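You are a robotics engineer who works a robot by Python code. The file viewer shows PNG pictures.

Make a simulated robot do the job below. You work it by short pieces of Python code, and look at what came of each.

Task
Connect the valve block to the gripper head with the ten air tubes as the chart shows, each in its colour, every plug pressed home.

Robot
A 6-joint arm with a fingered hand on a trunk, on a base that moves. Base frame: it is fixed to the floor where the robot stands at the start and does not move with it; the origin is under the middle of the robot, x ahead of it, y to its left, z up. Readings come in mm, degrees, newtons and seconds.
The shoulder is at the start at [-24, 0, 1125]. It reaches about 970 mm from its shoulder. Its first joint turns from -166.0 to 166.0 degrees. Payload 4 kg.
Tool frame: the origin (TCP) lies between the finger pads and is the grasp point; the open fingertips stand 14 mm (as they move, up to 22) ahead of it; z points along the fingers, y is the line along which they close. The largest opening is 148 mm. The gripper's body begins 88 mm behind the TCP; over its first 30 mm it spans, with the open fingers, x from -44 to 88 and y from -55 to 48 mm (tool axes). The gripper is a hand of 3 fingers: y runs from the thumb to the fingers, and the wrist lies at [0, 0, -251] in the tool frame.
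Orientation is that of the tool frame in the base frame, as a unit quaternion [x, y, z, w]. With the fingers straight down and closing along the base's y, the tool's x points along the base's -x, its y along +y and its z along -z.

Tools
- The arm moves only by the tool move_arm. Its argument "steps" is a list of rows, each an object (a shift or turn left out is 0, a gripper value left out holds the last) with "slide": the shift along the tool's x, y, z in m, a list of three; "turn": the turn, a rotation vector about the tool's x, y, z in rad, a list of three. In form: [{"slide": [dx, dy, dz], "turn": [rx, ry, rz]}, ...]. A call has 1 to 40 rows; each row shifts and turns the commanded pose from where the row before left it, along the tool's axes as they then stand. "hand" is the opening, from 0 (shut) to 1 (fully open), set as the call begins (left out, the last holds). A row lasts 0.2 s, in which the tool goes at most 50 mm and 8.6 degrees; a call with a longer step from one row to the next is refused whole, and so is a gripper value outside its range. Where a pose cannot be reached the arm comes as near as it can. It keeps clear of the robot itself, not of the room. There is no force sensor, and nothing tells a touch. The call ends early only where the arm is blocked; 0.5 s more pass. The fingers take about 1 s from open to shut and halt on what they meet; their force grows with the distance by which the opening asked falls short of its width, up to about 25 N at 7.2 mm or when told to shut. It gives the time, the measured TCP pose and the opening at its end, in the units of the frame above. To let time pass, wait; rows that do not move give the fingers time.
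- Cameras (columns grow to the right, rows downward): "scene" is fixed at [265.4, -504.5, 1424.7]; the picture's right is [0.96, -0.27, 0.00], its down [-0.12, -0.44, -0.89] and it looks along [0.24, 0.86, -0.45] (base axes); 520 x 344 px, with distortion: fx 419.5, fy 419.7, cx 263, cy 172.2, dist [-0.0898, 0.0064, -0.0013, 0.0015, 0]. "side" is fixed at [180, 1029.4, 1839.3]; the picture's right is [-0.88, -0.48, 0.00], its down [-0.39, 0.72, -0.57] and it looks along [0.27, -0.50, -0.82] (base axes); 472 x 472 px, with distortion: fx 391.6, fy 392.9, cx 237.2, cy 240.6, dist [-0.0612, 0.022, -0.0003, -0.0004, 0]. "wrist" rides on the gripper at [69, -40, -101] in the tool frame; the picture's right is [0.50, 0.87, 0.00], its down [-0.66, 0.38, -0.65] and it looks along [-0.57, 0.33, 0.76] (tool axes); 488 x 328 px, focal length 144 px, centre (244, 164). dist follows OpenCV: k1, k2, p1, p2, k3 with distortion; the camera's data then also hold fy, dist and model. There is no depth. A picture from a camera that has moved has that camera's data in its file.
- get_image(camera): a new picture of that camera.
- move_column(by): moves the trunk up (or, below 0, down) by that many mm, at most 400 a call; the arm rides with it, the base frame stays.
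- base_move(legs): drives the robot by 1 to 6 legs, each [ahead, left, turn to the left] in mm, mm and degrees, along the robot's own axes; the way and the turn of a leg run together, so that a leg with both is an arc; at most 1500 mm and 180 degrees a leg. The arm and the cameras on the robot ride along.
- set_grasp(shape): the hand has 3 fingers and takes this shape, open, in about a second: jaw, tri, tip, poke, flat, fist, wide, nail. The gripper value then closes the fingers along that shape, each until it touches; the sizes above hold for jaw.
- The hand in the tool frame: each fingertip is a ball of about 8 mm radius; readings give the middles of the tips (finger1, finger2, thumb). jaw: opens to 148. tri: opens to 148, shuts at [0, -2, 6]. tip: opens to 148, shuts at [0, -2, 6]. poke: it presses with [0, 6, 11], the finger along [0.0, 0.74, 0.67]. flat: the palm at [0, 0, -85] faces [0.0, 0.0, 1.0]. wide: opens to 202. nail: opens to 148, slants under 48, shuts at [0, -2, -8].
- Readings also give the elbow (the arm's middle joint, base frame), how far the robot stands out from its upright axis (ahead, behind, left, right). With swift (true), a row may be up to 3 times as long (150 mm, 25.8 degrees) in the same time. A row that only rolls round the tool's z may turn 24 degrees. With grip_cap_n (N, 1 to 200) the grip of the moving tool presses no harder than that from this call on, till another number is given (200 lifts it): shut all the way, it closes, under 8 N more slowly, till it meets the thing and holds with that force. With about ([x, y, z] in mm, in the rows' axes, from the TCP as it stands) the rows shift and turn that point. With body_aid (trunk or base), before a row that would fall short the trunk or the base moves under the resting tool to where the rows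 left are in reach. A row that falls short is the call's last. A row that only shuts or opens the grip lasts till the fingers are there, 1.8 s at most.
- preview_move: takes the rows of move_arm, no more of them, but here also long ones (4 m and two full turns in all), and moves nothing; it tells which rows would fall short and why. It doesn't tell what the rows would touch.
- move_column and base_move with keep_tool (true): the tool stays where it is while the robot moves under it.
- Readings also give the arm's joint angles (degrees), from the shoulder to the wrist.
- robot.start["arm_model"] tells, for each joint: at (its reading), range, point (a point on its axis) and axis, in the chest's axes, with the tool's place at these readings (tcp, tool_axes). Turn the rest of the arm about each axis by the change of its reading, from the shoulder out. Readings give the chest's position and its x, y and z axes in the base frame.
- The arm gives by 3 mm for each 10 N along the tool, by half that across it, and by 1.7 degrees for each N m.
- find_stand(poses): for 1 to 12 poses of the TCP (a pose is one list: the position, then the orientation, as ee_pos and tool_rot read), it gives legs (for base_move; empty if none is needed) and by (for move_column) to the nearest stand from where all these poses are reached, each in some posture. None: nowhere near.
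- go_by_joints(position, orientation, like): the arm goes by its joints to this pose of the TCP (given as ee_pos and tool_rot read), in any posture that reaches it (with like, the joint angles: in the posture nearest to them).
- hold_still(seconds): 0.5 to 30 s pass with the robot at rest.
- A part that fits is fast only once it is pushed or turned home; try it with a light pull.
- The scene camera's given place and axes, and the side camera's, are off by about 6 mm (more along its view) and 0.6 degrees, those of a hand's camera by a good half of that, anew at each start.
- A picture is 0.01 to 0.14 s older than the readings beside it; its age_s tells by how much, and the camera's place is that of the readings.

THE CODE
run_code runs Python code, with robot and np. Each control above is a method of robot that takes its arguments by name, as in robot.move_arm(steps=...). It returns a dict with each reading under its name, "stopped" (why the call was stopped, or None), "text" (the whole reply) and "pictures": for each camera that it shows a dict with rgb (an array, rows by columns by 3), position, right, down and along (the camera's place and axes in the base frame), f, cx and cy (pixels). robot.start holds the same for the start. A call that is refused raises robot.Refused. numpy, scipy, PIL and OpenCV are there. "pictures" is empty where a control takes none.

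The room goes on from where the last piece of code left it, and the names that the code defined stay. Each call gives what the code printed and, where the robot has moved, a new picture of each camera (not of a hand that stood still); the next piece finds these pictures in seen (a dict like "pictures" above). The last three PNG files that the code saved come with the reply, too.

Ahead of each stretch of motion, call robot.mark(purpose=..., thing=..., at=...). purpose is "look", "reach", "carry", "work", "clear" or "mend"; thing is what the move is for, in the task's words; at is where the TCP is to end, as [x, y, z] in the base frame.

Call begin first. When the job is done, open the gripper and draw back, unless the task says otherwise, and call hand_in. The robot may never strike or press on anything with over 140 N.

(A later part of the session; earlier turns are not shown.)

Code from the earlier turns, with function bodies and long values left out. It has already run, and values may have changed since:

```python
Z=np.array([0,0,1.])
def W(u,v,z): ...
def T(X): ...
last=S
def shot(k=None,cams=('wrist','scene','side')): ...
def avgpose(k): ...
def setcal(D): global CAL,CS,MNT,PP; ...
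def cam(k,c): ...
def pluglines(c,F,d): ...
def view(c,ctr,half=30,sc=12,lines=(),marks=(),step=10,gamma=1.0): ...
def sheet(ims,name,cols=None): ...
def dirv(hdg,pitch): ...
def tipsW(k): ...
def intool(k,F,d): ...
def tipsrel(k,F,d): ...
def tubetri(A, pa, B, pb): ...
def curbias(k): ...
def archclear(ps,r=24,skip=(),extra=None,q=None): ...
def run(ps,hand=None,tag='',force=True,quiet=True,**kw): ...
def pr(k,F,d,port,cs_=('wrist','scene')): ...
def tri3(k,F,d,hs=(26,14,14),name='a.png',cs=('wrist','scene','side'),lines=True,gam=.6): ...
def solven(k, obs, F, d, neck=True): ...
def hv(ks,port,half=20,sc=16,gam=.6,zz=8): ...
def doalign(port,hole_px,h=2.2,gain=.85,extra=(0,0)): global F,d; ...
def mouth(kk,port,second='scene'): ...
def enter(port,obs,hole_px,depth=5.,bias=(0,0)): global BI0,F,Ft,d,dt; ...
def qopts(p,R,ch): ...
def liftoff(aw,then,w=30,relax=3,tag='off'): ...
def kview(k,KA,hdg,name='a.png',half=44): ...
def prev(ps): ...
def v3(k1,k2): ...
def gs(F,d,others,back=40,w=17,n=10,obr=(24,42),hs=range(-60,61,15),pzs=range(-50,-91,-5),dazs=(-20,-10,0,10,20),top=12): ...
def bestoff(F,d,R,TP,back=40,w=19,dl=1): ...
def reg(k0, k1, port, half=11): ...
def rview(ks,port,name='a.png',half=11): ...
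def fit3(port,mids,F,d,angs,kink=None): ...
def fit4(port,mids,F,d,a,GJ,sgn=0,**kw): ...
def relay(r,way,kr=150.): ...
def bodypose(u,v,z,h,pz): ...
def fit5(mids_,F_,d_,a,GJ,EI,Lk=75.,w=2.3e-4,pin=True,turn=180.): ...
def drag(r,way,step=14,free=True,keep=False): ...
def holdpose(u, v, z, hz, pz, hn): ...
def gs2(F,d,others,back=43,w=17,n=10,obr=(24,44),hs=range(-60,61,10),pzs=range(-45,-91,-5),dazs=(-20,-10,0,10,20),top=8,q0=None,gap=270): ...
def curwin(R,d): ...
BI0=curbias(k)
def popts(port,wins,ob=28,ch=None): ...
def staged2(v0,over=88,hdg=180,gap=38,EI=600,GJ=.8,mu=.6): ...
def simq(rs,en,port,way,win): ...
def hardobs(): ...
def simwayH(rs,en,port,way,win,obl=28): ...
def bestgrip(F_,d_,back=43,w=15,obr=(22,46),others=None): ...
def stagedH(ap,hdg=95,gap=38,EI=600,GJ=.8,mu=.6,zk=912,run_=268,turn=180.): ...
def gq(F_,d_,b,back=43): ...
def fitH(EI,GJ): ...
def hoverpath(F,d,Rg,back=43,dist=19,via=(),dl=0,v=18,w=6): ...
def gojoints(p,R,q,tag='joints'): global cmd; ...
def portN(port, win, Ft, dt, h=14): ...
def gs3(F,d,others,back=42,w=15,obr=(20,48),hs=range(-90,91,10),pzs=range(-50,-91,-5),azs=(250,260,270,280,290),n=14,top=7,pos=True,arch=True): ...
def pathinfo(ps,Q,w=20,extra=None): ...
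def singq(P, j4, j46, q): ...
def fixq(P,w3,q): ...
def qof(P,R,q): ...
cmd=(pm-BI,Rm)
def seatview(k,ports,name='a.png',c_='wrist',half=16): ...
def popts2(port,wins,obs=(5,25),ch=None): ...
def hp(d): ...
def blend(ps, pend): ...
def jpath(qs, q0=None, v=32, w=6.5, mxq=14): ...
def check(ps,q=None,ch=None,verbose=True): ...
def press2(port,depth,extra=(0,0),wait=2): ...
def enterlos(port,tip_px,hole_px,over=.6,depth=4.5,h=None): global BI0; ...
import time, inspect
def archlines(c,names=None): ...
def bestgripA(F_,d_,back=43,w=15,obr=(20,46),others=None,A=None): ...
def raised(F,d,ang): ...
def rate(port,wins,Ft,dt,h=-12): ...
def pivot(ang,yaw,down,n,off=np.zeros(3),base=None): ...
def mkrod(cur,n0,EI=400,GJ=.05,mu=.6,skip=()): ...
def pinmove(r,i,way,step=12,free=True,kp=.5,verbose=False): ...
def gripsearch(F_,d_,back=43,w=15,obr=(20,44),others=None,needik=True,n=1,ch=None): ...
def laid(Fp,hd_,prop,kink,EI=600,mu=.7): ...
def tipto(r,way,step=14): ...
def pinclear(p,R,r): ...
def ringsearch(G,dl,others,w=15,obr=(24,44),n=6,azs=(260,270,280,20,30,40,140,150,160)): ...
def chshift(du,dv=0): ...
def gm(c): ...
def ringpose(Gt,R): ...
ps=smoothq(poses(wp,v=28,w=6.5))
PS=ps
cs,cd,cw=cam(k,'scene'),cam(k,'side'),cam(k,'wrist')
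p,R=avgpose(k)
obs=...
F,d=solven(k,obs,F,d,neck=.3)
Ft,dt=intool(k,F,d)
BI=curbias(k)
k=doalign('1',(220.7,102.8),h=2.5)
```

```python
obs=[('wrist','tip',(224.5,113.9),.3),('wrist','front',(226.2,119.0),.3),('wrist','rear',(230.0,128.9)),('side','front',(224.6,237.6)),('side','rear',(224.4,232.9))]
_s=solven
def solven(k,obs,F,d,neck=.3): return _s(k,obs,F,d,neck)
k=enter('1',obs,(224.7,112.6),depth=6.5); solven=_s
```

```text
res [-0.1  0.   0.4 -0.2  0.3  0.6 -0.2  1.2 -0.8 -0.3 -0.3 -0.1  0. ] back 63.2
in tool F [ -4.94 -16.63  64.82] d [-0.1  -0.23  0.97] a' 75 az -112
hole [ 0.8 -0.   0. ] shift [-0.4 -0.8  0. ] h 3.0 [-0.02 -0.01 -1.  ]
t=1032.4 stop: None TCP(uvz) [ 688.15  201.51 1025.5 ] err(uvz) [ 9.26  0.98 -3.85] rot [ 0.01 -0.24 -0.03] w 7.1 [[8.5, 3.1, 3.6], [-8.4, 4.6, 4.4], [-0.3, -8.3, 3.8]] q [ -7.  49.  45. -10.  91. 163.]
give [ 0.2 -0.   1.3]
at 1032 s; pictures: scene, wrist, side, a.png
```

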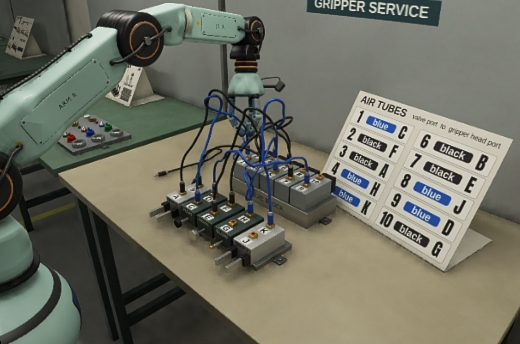

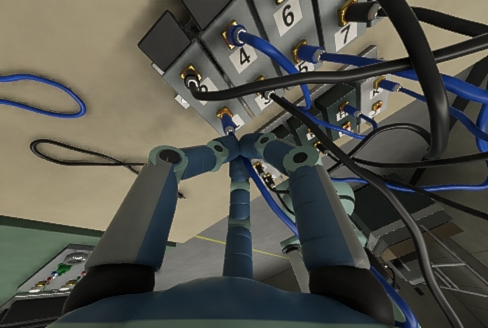

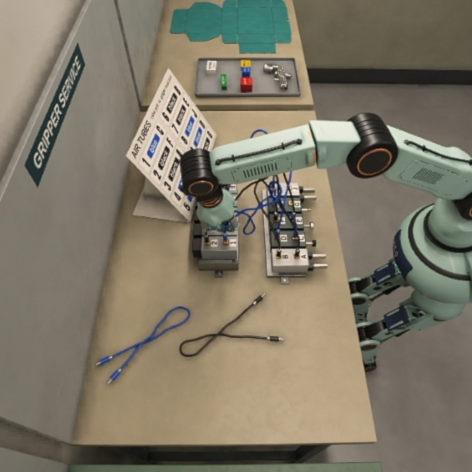

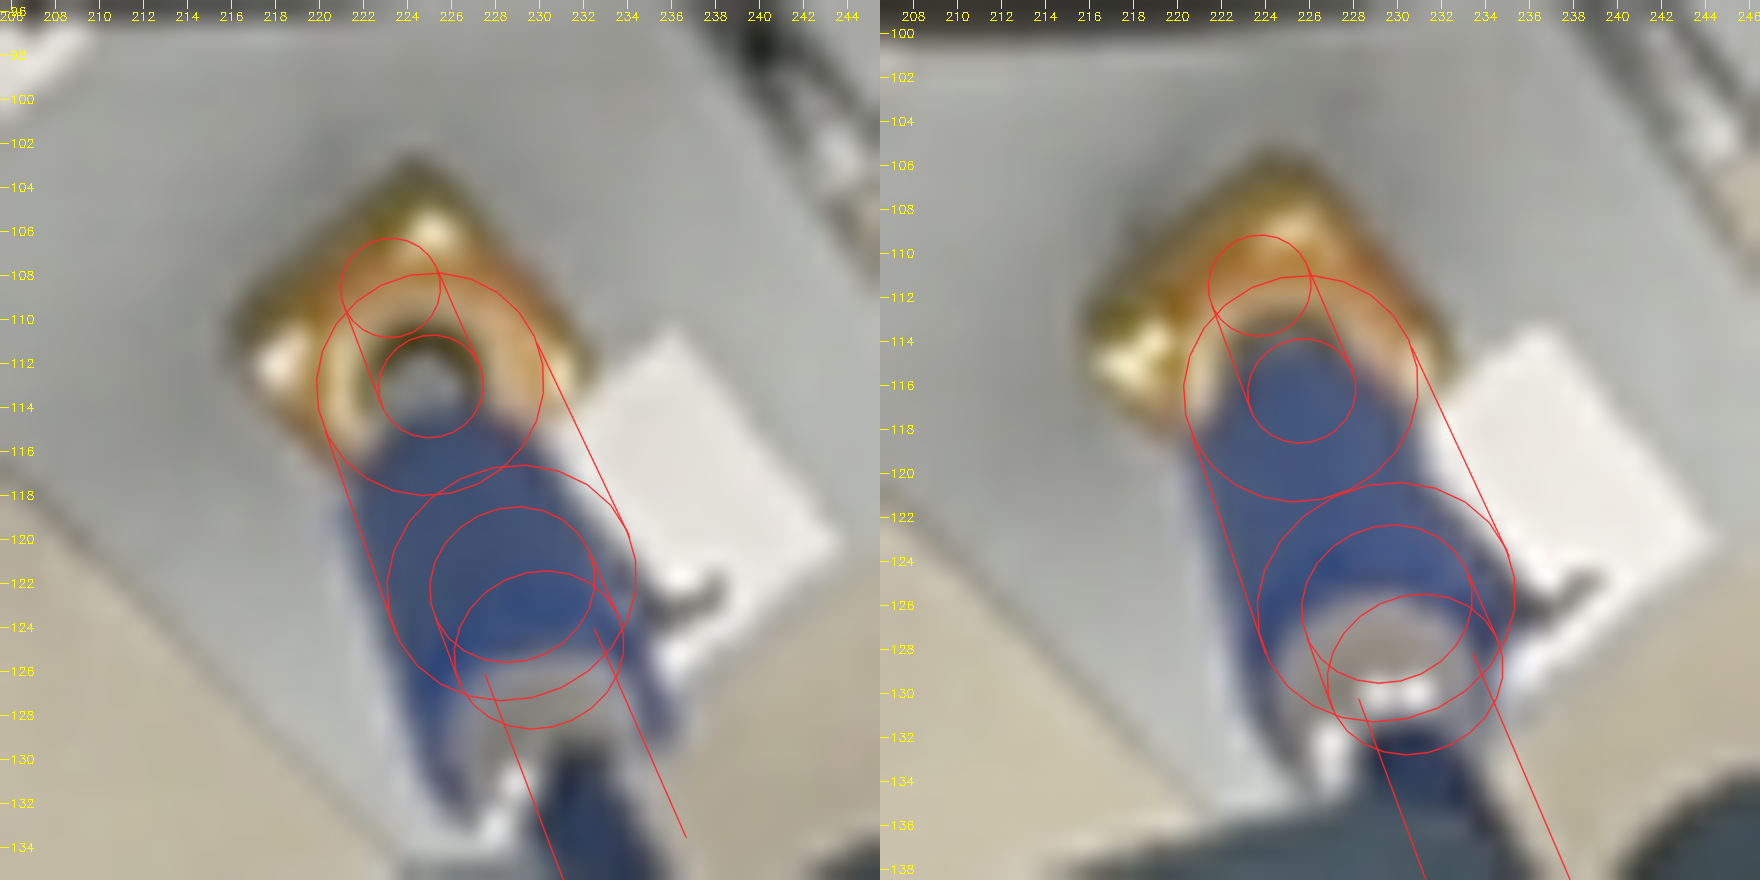

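```python
k0=k; p,R=cmd; print((T(tipsW(k).mean(0))-T(PP['1'])).round(1))
k=run([(p-Z*2,R),(p-Z*4,R)],tag='in1b'); print('give',T(curbias(k)-BI0).round(1)); p,R=cmd
off=(PP['1']-tipsW(k).mean(0))*[1,1,0]*.7
k1=k; k=run([(p,R)]*2+[(p-Z*22*t+off*t,R) for t in np.arange(1,6)/5],hand=11.5/148,tag='slide1'); print('give',T(curbias(k)-BI0).round(1),last['grip_width'],'tips',(T(tipsW(k).mean(0))-T(PP['1'])).round(1)); hv([k1,k],'1',sc=22)
```

```text
[ 0.2  0.8 72. ]
t=1033.1 stop: None TCP(uvz) [ 687.39  202.4  1022.8 ] err(uvz) [ 8.5   1.87 -2.55] rot [ 0.01 -0.24 -0.03] w 7.1 [[8.5, 3.1, 3.6], [-8.4, 4.6, 4.4], [-0.3, -8.3, 3.8]] q [ -7.  49.  45. -10.  90. 163.]
give [0.1 0.8 2.4]
t=1035.1 stop: None TCP(uvz) [685.49 201.06 999.6 ] err(uvz) [ 6.63  1.7  -3.75] rot [ 0.02 -0.06  0.06] w 11.5 [[11.9, 6.9, 6.5], [-12.0, 7.0, 5.2], [0.3, -13.1, 5.6]] q [ -7.  50.  48. -10.  87. 164.]
give [-1.1  0.2  1.1] 11.5 tips [-1.8 -0.8 44.2]
at 1035 s; pictures: scene, wrist, side, a.png
```

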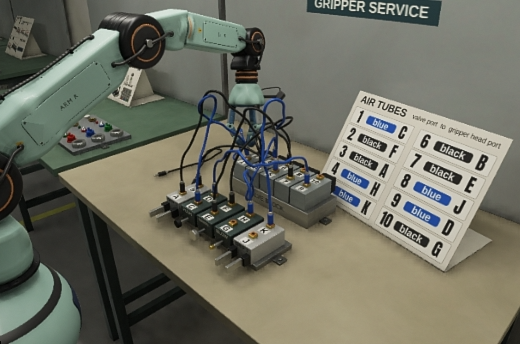

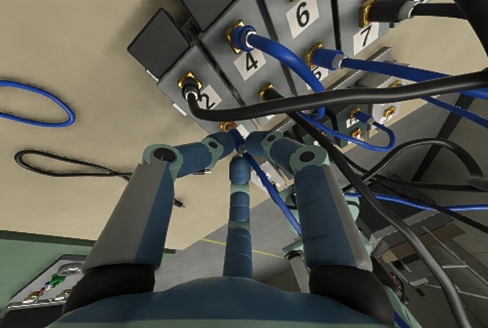

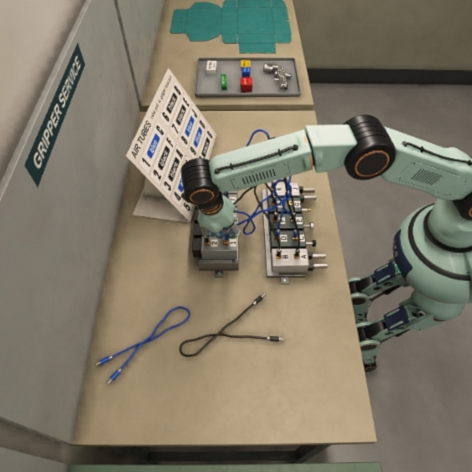

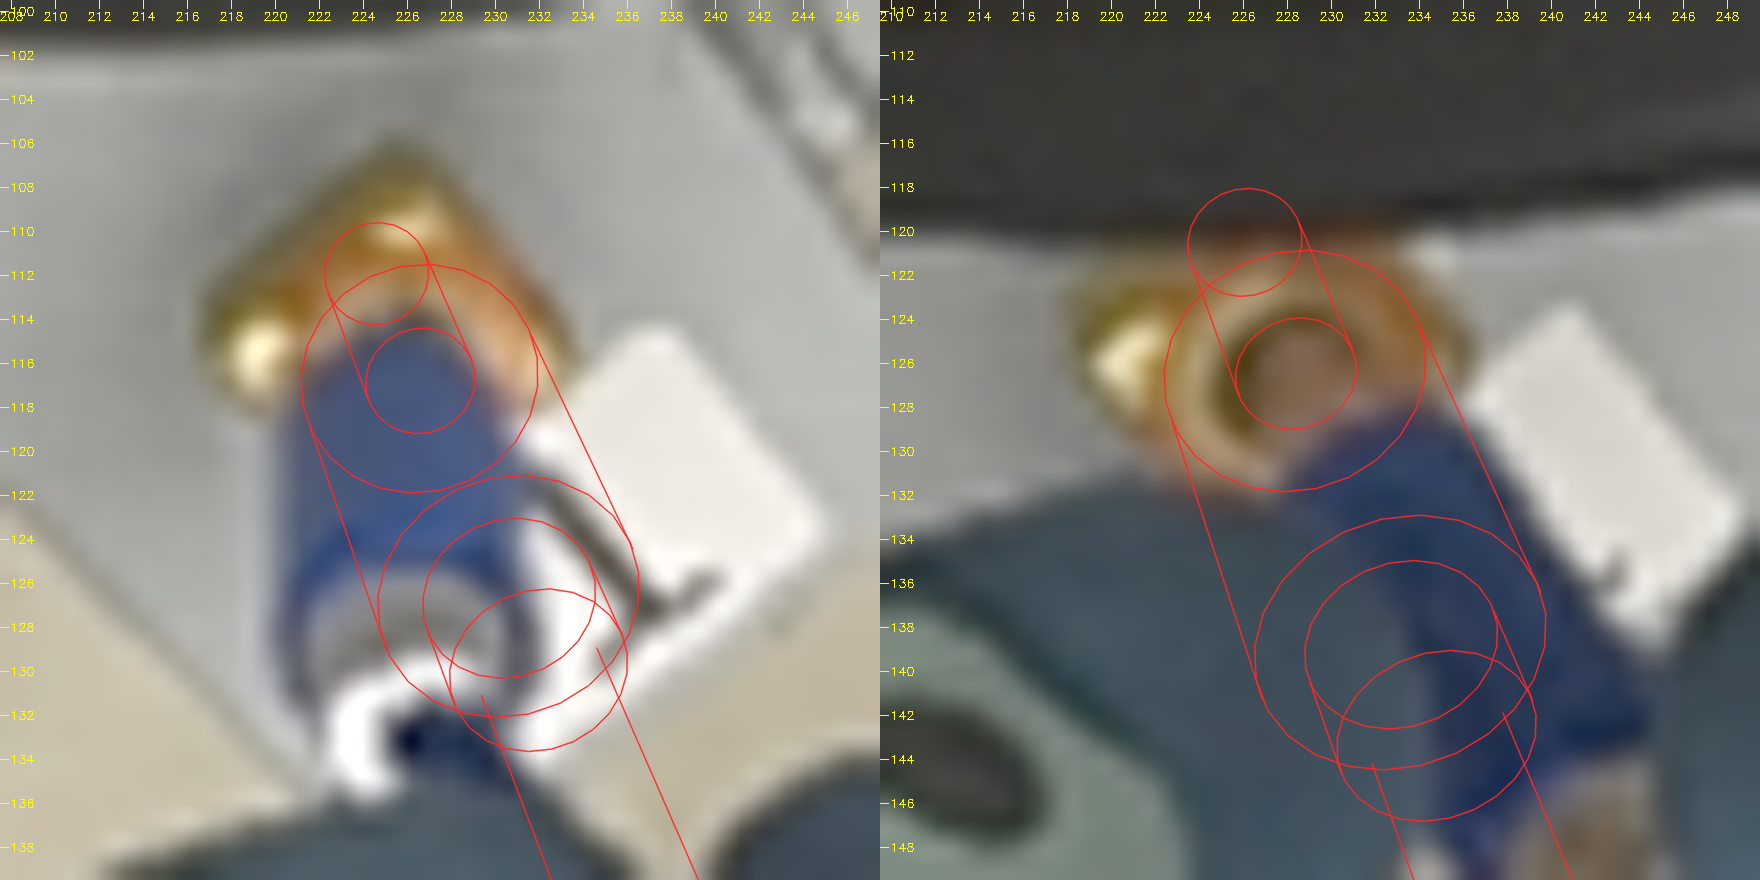

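```python
F=PP['1']+Z*13; d=-Z.copy()
obs=[('wrist','tip',(228.7,126.8),.7),('wrist','front',(233.5,133.3),.7),('wrist','rear',(240.5,147),1.)]
F,d=solven(k,obs,F,d); print((T(F+14*d)-T(PP['1'])).round(1),hp(d)); tri3(k,F,d,hs=(22,14,14))
```

```text
res [ 0.7 -0.1 -1.   0.1 -0.1  0.2 -0.3  1.1  0.1] back 29.8
[-0.6 -0.5  0.4] (55, -86)
wrist {'tip': (229.2, 126.7), 'front': (232.8, 133.4), 'rear': (240.4, 147.2), 'end': (243.0, 151.9)}
scene {'tip': (247.3, 156.8), 'front': (247.2, 152.3), 'rear': (247.1, 144.2), 'end': (247.1, 141.9)}
side {'tip': (225.4, 241.0), 'front': (225.4, 237.8), 'rear': (225.6, 232.2), 'end': (225.6, 230.6)}
at 1035 s; pictures: a.png
```

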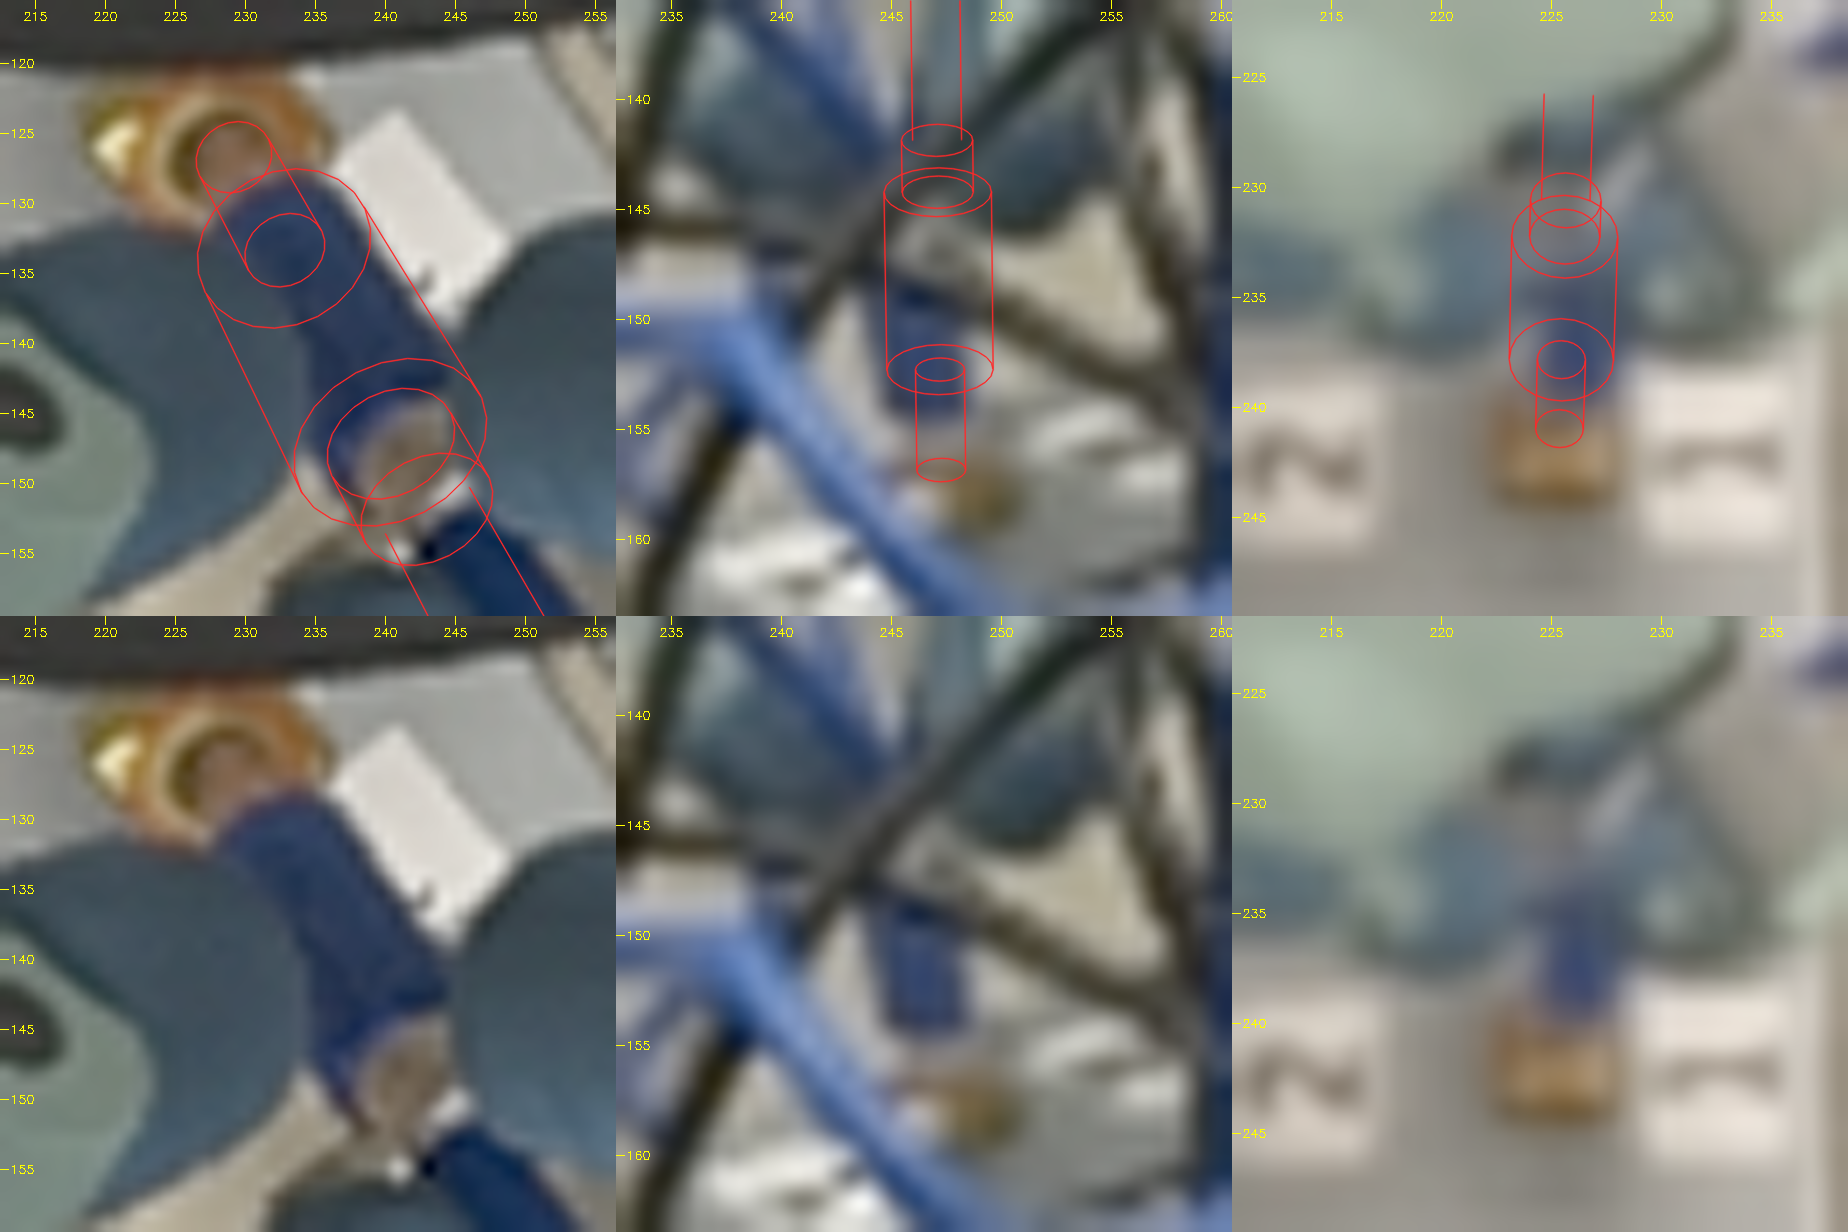

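```python
obs=[('wrist','front',(232.8,133.0),.7),('wrist','rear',(240.3,147.5),.7),('wrist','end',(242.7,152.3),.7),('scene','front',(246.6,153.9)),('scene','rear',(245.3,146),.7),('side','front',(226.1,238.6),.4)]
F,d=solven(k,obs,F,d,neck=0); print((T(F+14*d)-T(PP['1'])).round(1),(T(F)-T(PP['1'])).round(1),hp(d)); tipsrel(k,F,d)
Gt=F-38*d; print((T(Gt)-T(PP['1'])).round(1),(T(tipsW(k))-T(PP['1'])).round(1))
```

```text
res [ 0.1 -0.4 -0.   0.1  0.1  0.2 -0.  -0.1  0.8 -0.1  0.3  0.5  0.   0.   0. ] back 33.7
[-1.8 -0.7 -3.7] [-3.2 -1.  10.2] (11, -84)
tips: dist to axis [13.2 10.9 17.4] along [-36.1 -35.8 -29.2]
[-7.1 -1.7 48. ] [[ -2.7 -14.2  46.3]
 [-12.9   7.4  45.3]
 [ 10.1   4.3  41. ]]
at 1035 s; pictures: none, as the robot has not moved
```

```python
p,R=cmd; k0=k
k=run([(p+W(-2,-.3,3),R),(p+W(-4,-.6,6),R),(p+W(-4,-.6,6),R)],tag='centre1')
p,R=cmd; k=run([(p,R)]*3+[(p+W(2.5,.5,-1),R),(p+W(5,1,-2.5),R)],hand=3.5/148,tag='ring1',grip_cap_n=14)
print('give',T(curbias(k)-BI0).round(1),last['grip_width'],'tips',(T(tipsW(k).mean(0))-T(PP['1'])).round(1)); hv([k0,k],'1',sc=22)
```

```text
t=1036.0 stop: None TCP(uvz) [ 681.33  200.18 1005.1 ] err(uvz) [ 6.47  1.42 -4.25] rot [ 0.1  -0.15  0.06] w 10.7 [[11.9, 6.9, 6.5], [-11.7, 7.2, 5.9], [0.3, -13.1, 5.6]] q [ -7.  49.  49. -10.  87. 164.]
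t=1037.7 stop: None TCP(uvz) [ 687.96  202.19 1000.5 ] err(uvz) [ 8.11  2.43 -6.35] rot [ 0.02 -0.06  0.06] w 2.6 [[7.6, 4.3, 5.5], [-7.9, 5.1, 5.9], [0.5, -9.6, 5.9]] q [ -7.  50.  47. -10.  88. 164.]
give [-0.4  1.3 -1. ] 2.6 tips [ 0.1  0.9 45.6]
at 1038 s; pictures: scene, wrist, side, a.png
```

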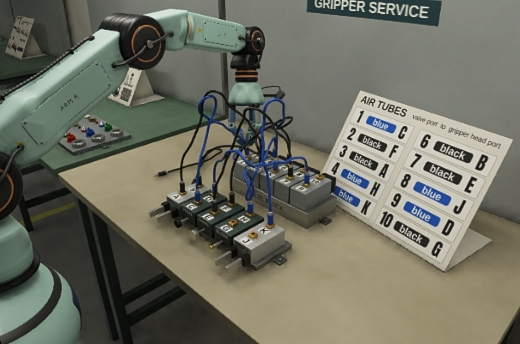

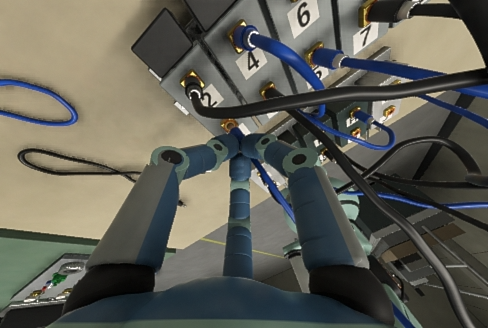

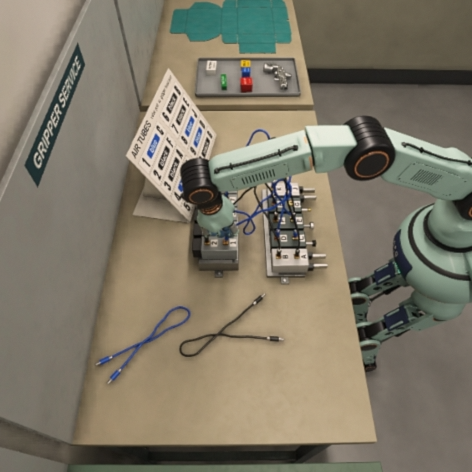

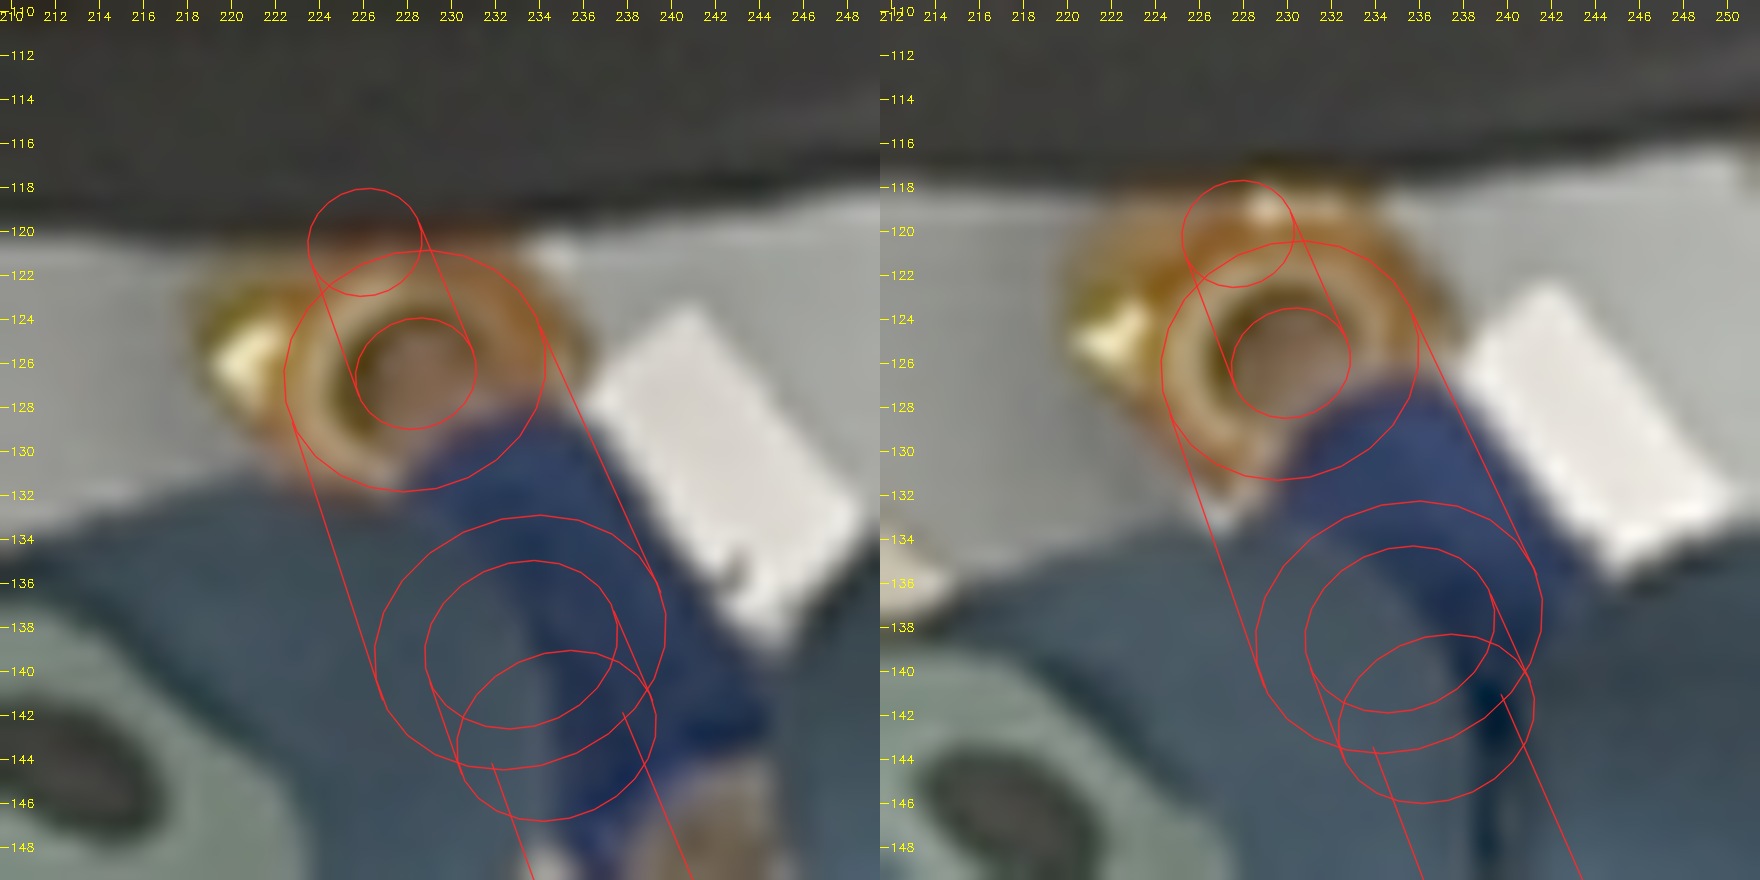

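```python
cs,cd,cw=cam(k,'scene'),cam(k,'side'),cam(k,'wrist')
sheet([view(cw,(250,155),40,8,step=5,gamma=.6),view(cs,(245,145),20,16,step=5,gamma=.6),view(cd,(228,232),20,16,step=5,gamma=.6)],'a.png',3)
```

```text
at 1038 s; pictures: a.png
```

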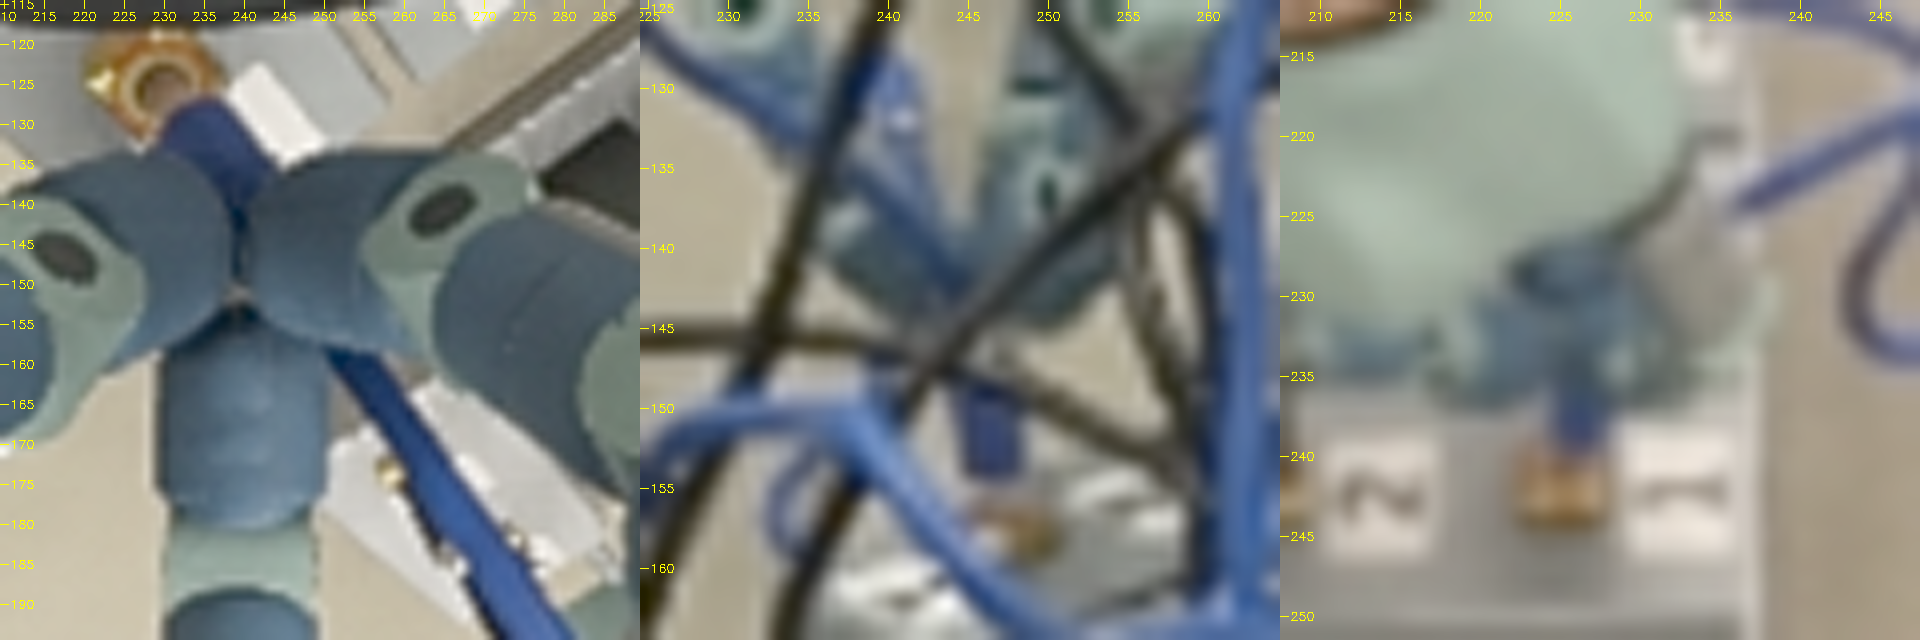

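```python
obs=[('wrist','front',(234.8,132.3),.7),('scene','front',(246.7,153.9)),('scene','rear',(245.3,146),.7),('side','front',(226.1,238.6),.4),('wrist','tip',(228.6,123.6),1.5)]
F,d=solven(k,obs,F,d,neck=0); print((T(F+14*d)-T(PP['1'])).round(1),(T(F)-T(PP['1'])).round(1),hp(d))
Gt=F-30.5*d; off=Gt-tipsW(k).mean(0); print((T(Gt)-T(PP['1'])).round(1),T(off).round(1))
robot.mark(purpose='mend',thing='plug in port 1',at=(Gt+Z*6).round().tolist())
p,R=cmd; ps=[(p+Z*1,R)]*2+pivot(10,0,0,4,off=off*[1,1,0]+Z*(-1),base=(p+Z*1,R)); ps+=[(ps[-1][0]+Z*off[2]*t,ps[-1][1]) for t in (.5,1)]
print(archclear([(ps[-1][0]+BI0-Z*12,ps[-1][1])],12))
k0=k; k=run(ps,hand=17/148,tag='reopen1'); tipsrel(k,F,d)
cs,cd,cw=cam(k,'scene'),cam(k,'side'),cam(k,'wrist')
sheet([view(cw,(240,145),26,12,pluglines(cw,F,d),step=5,gamma=.6),view(cs,(245,145),20,16,pluglines(cs,F,d),step=5,gamma=.6),view(cd,(228,232),20,16,pluglines(cd,F,d),step=5,gamma=.6)],'a.png',3)
```

```text
res [-0.2 -0.3 -0.  -0.5 -0.1  0.7  0.1  0.2  0.7  0.4  0.   0.   0. ] back 33.1
[ 0.4 -0.3 -3.1] [-2.9 -1.1 10.5] (13, -76)
[-10.3  -2.9  40. ] [-10.4  -3.7  -5.5]
[-11]
t=1039.6 stop: None TCP(uvz) [678.45 197.09 996.5 ] err(uvz) [ 9.65  1.72 -5.01] rot [-0.28  0.09  0.02] w 16.1 [[14.1, 7.5, 5.5], [-14.2, 8.8, 6.2], [0.2, -16.3, 5.5]] q [ -4.  41.  64.  -5.  72. 161.]
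tips: dist to axis [16.3 15.  16.6] along [-33.5 -33.7 -25.7]
at 1040 s; pictures: scene, wrist, side, a.png
```

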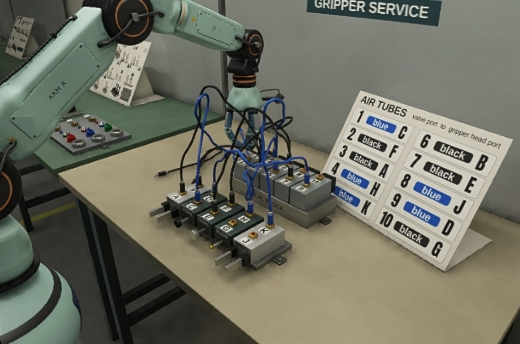

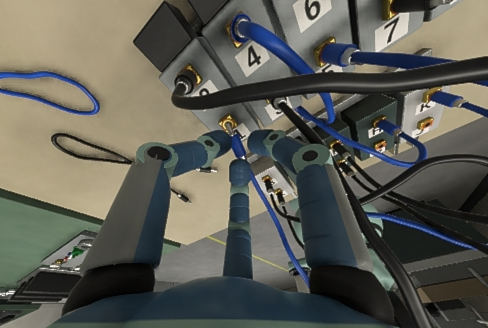

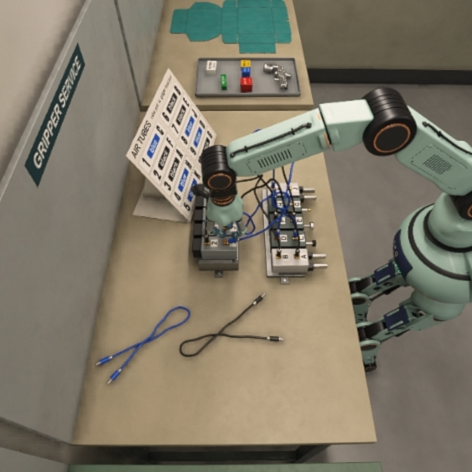

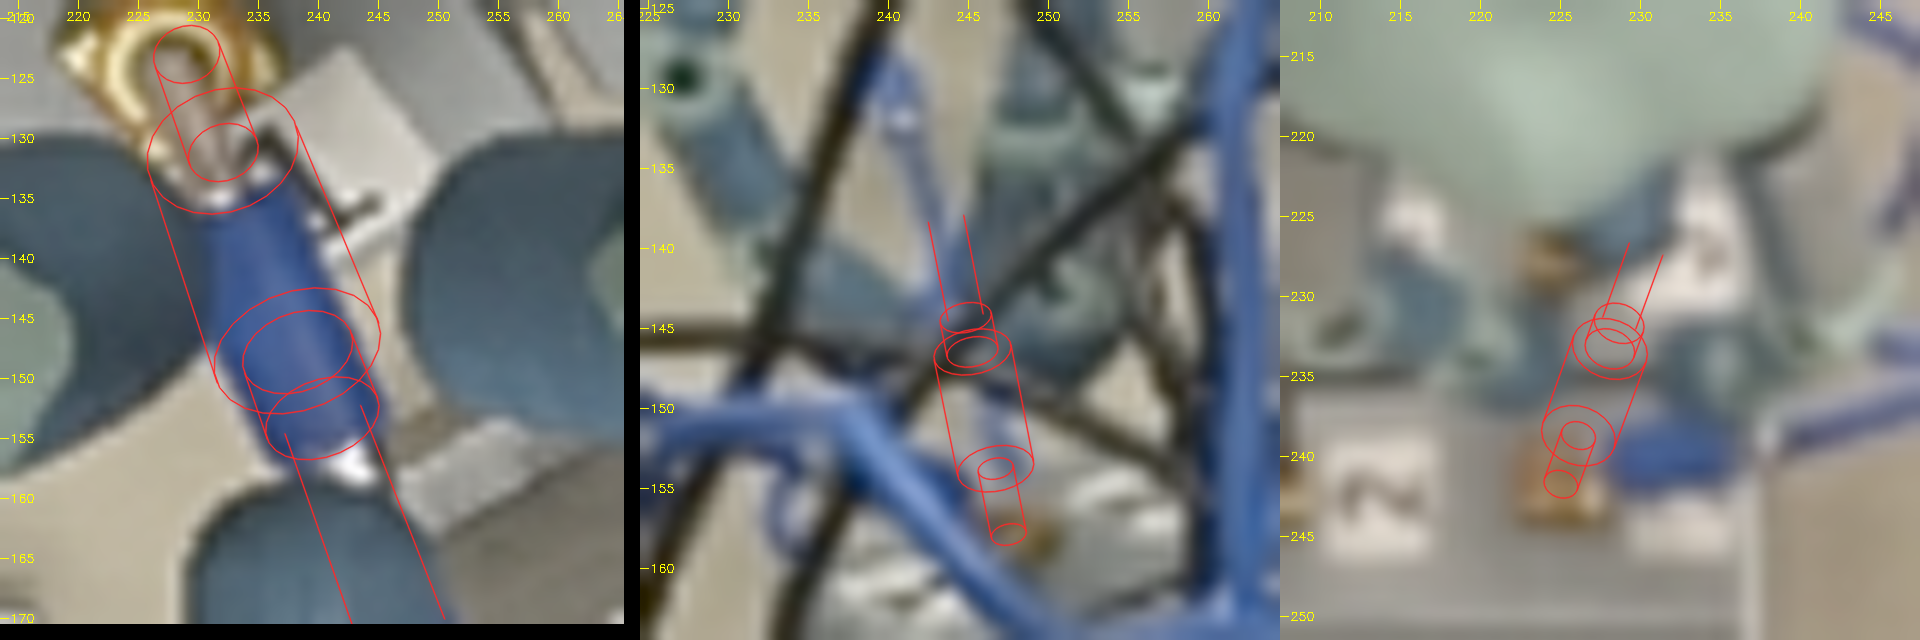

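```python
time.sleep(.5); shot(k); cs,cd,cw=cam(k,'scene'),cam(k,'side'),cam(k,'wrist')
F=PP['1']+W(-12,1,7); d=dirv(-5,-28)
obs=[('wrist','tip',(227.7,124),1.),('wrist','front',(233.5,136),.7),('wrist','rear',(240.5,156.5),.7),('side','front',(228.6,240.3),.4),('side','rear',(236.5,239.2),.4),('side','end',(238.8,238.8),.4)]
F,d=solven(k,obs,F,d,neck=0); print((T(F+14*d)-T(PP['1'])).round(1),T(F).round(1),hp(d)); tri3(k,F,d,hs=(30,20,20))
sheet([view(cs,(220,130),55,8,step=10),view(cd,(260,225),55,8,step=10)],'b.png',2)
```

```text
res [ 0.2 -0.6 -0.5  0.2  1.8  0.9 -0.   0.2 -0.7  0.5 -0.9  0.8  0.  -0.   0. ] back 13.7
[ 2.4 -0.3  1. ] [676.6 202.4 956.9] (347, -28)
wrist {'tip': (227.9, 123.4), 'front': (233.2, 136.2), 'rear': (241.7, 157.1), 'end': (244.1, 162.9)}
scene {'tip': (248.0, 156.3), 'front': (244.0, 155.1), 'rear': (236.8, 153.0), 'end': (234.7, 152.4)}
side {'tip': (224.3, 240.9), 'front': (228.6, 240.4), 'rear': (236.2, 239.4), 'end': (238.4, 239.1)}
at 1040 s; pictures: a.png, b.png
```

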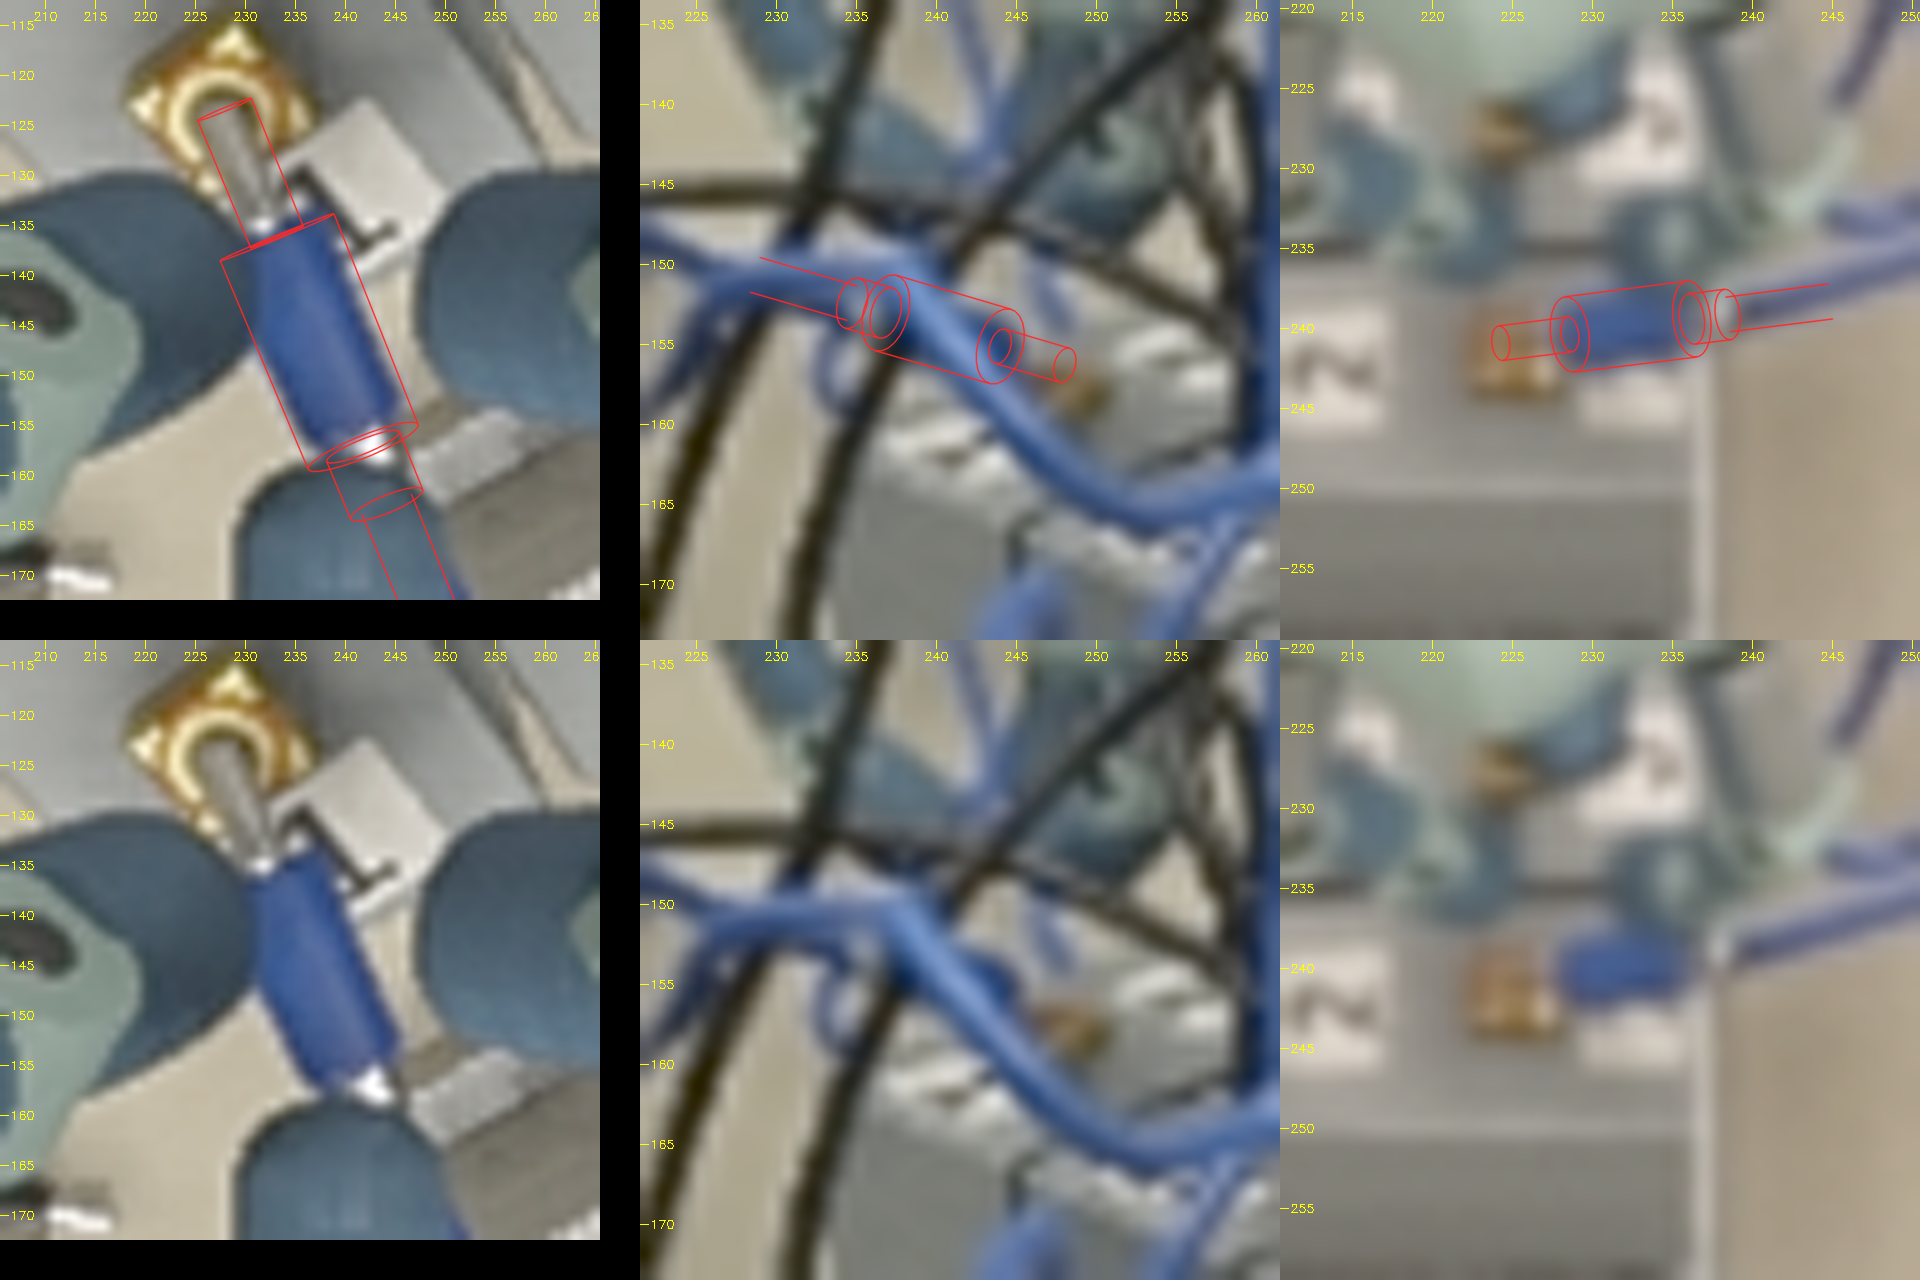

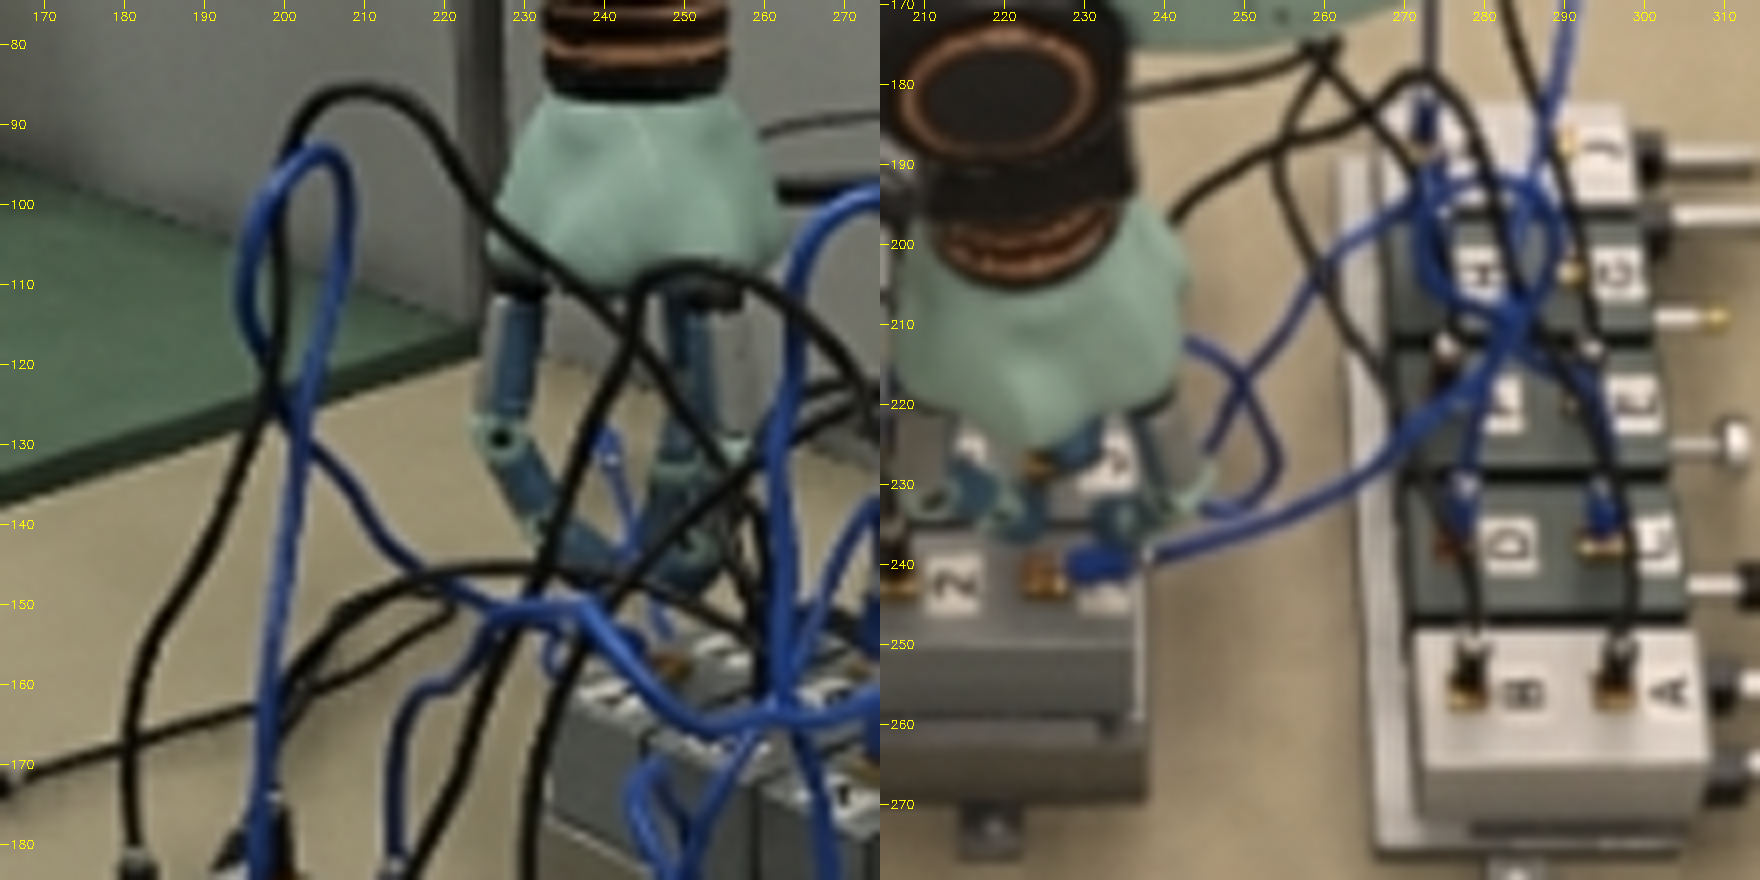

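```python
s3=[(298,248),(298.5,238),(296,230),(292,221),(286,211),(283,202),(280,192),(276,182),(272,179),(268,181),(262,186),(254,188),(246,192),(240,198)]
Xa=tubetri(cs,[(181,170),(183,156),(190,143),(195,131),(199,118),(199,104),(202,91),(209,85)],cd,s3[:9]); Xb=tubetri(cs,[(217,90),(224,100),(233,108),(243,116)],cd,s3[8:]); print()
s1=[(240,238.7),(250,236),(260,232),(268,227),(275,220),(282,213),(287,208),(289,202),(287,195),(281,191.5)]
Xc=tubetri(cs,[(224,149.5),(215,144),(209,136),(202,129),(197,118),(195,107),(198,97),(204,93)],cd,s1)
s2=[(281,191.5),(275,193),(272.5,200),(274,207),(281,212),(289,216),(294,221),(295.5,230)]
Xd=tubetri(cs,[(208,101),(205,116),(202,132),(199.5,150),(198,170)],cd,s2)
```

```text
(181, 170) [488. 223. 971.] 0.1
(183, 156) [ 495.  219. 1008.] 0.1
(190, 143) [ 510.  206. 1041.] 0.1
(195, 131) [ 524.  202. 1068.] 0.1
(199, 118) [ 537.  200. 1098.] 0.1
(199, 104) [ 544.  207. 1129.] 0.1
(202, 91) [ 554.  204. 1158.] 0.0
(209, 85) [ 563.  189. 1174.] 0.1
(217, 90) [ 571.  170. 1164.] 0.0
(224, 100) [ 579.  156. 1141.] 0.0
(233, 108) [ 602.  153. 1118.] 0.0
(243, 116) [ 626.  146. 1094.] 0.0

(224, 149.5) [ 532.  107. 1048.] 0.1
(215, 144) [ 588.  212. 1013.] 0.1
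(209, 136) [ 575.  218. 1037.] 0.1
(202, 129) [ 521.  170. 1083.] 0.1
(197, 118) [ 541.  214. 1094.] 0.0
(195, 107) [ 530.  203. 1126.] 0.1
(198, 97) [ 602.  289. 1116.] 0.0
(204, 93) [ 632.  304. 1117.] 0.2
(208, 101) [ 567.  201. 1132.] 0.1
(205, 116) [ 558.  205. 1096.] 0.2
(202, 132) [ 538.  193. 1065.] 0.2
(199.5, 150) [ 515.  177. 1030.] 0.1
(198, 170) [496. 163. 990.] 0.1
at 1040 s; pictures: none, as the robot has not moved
```

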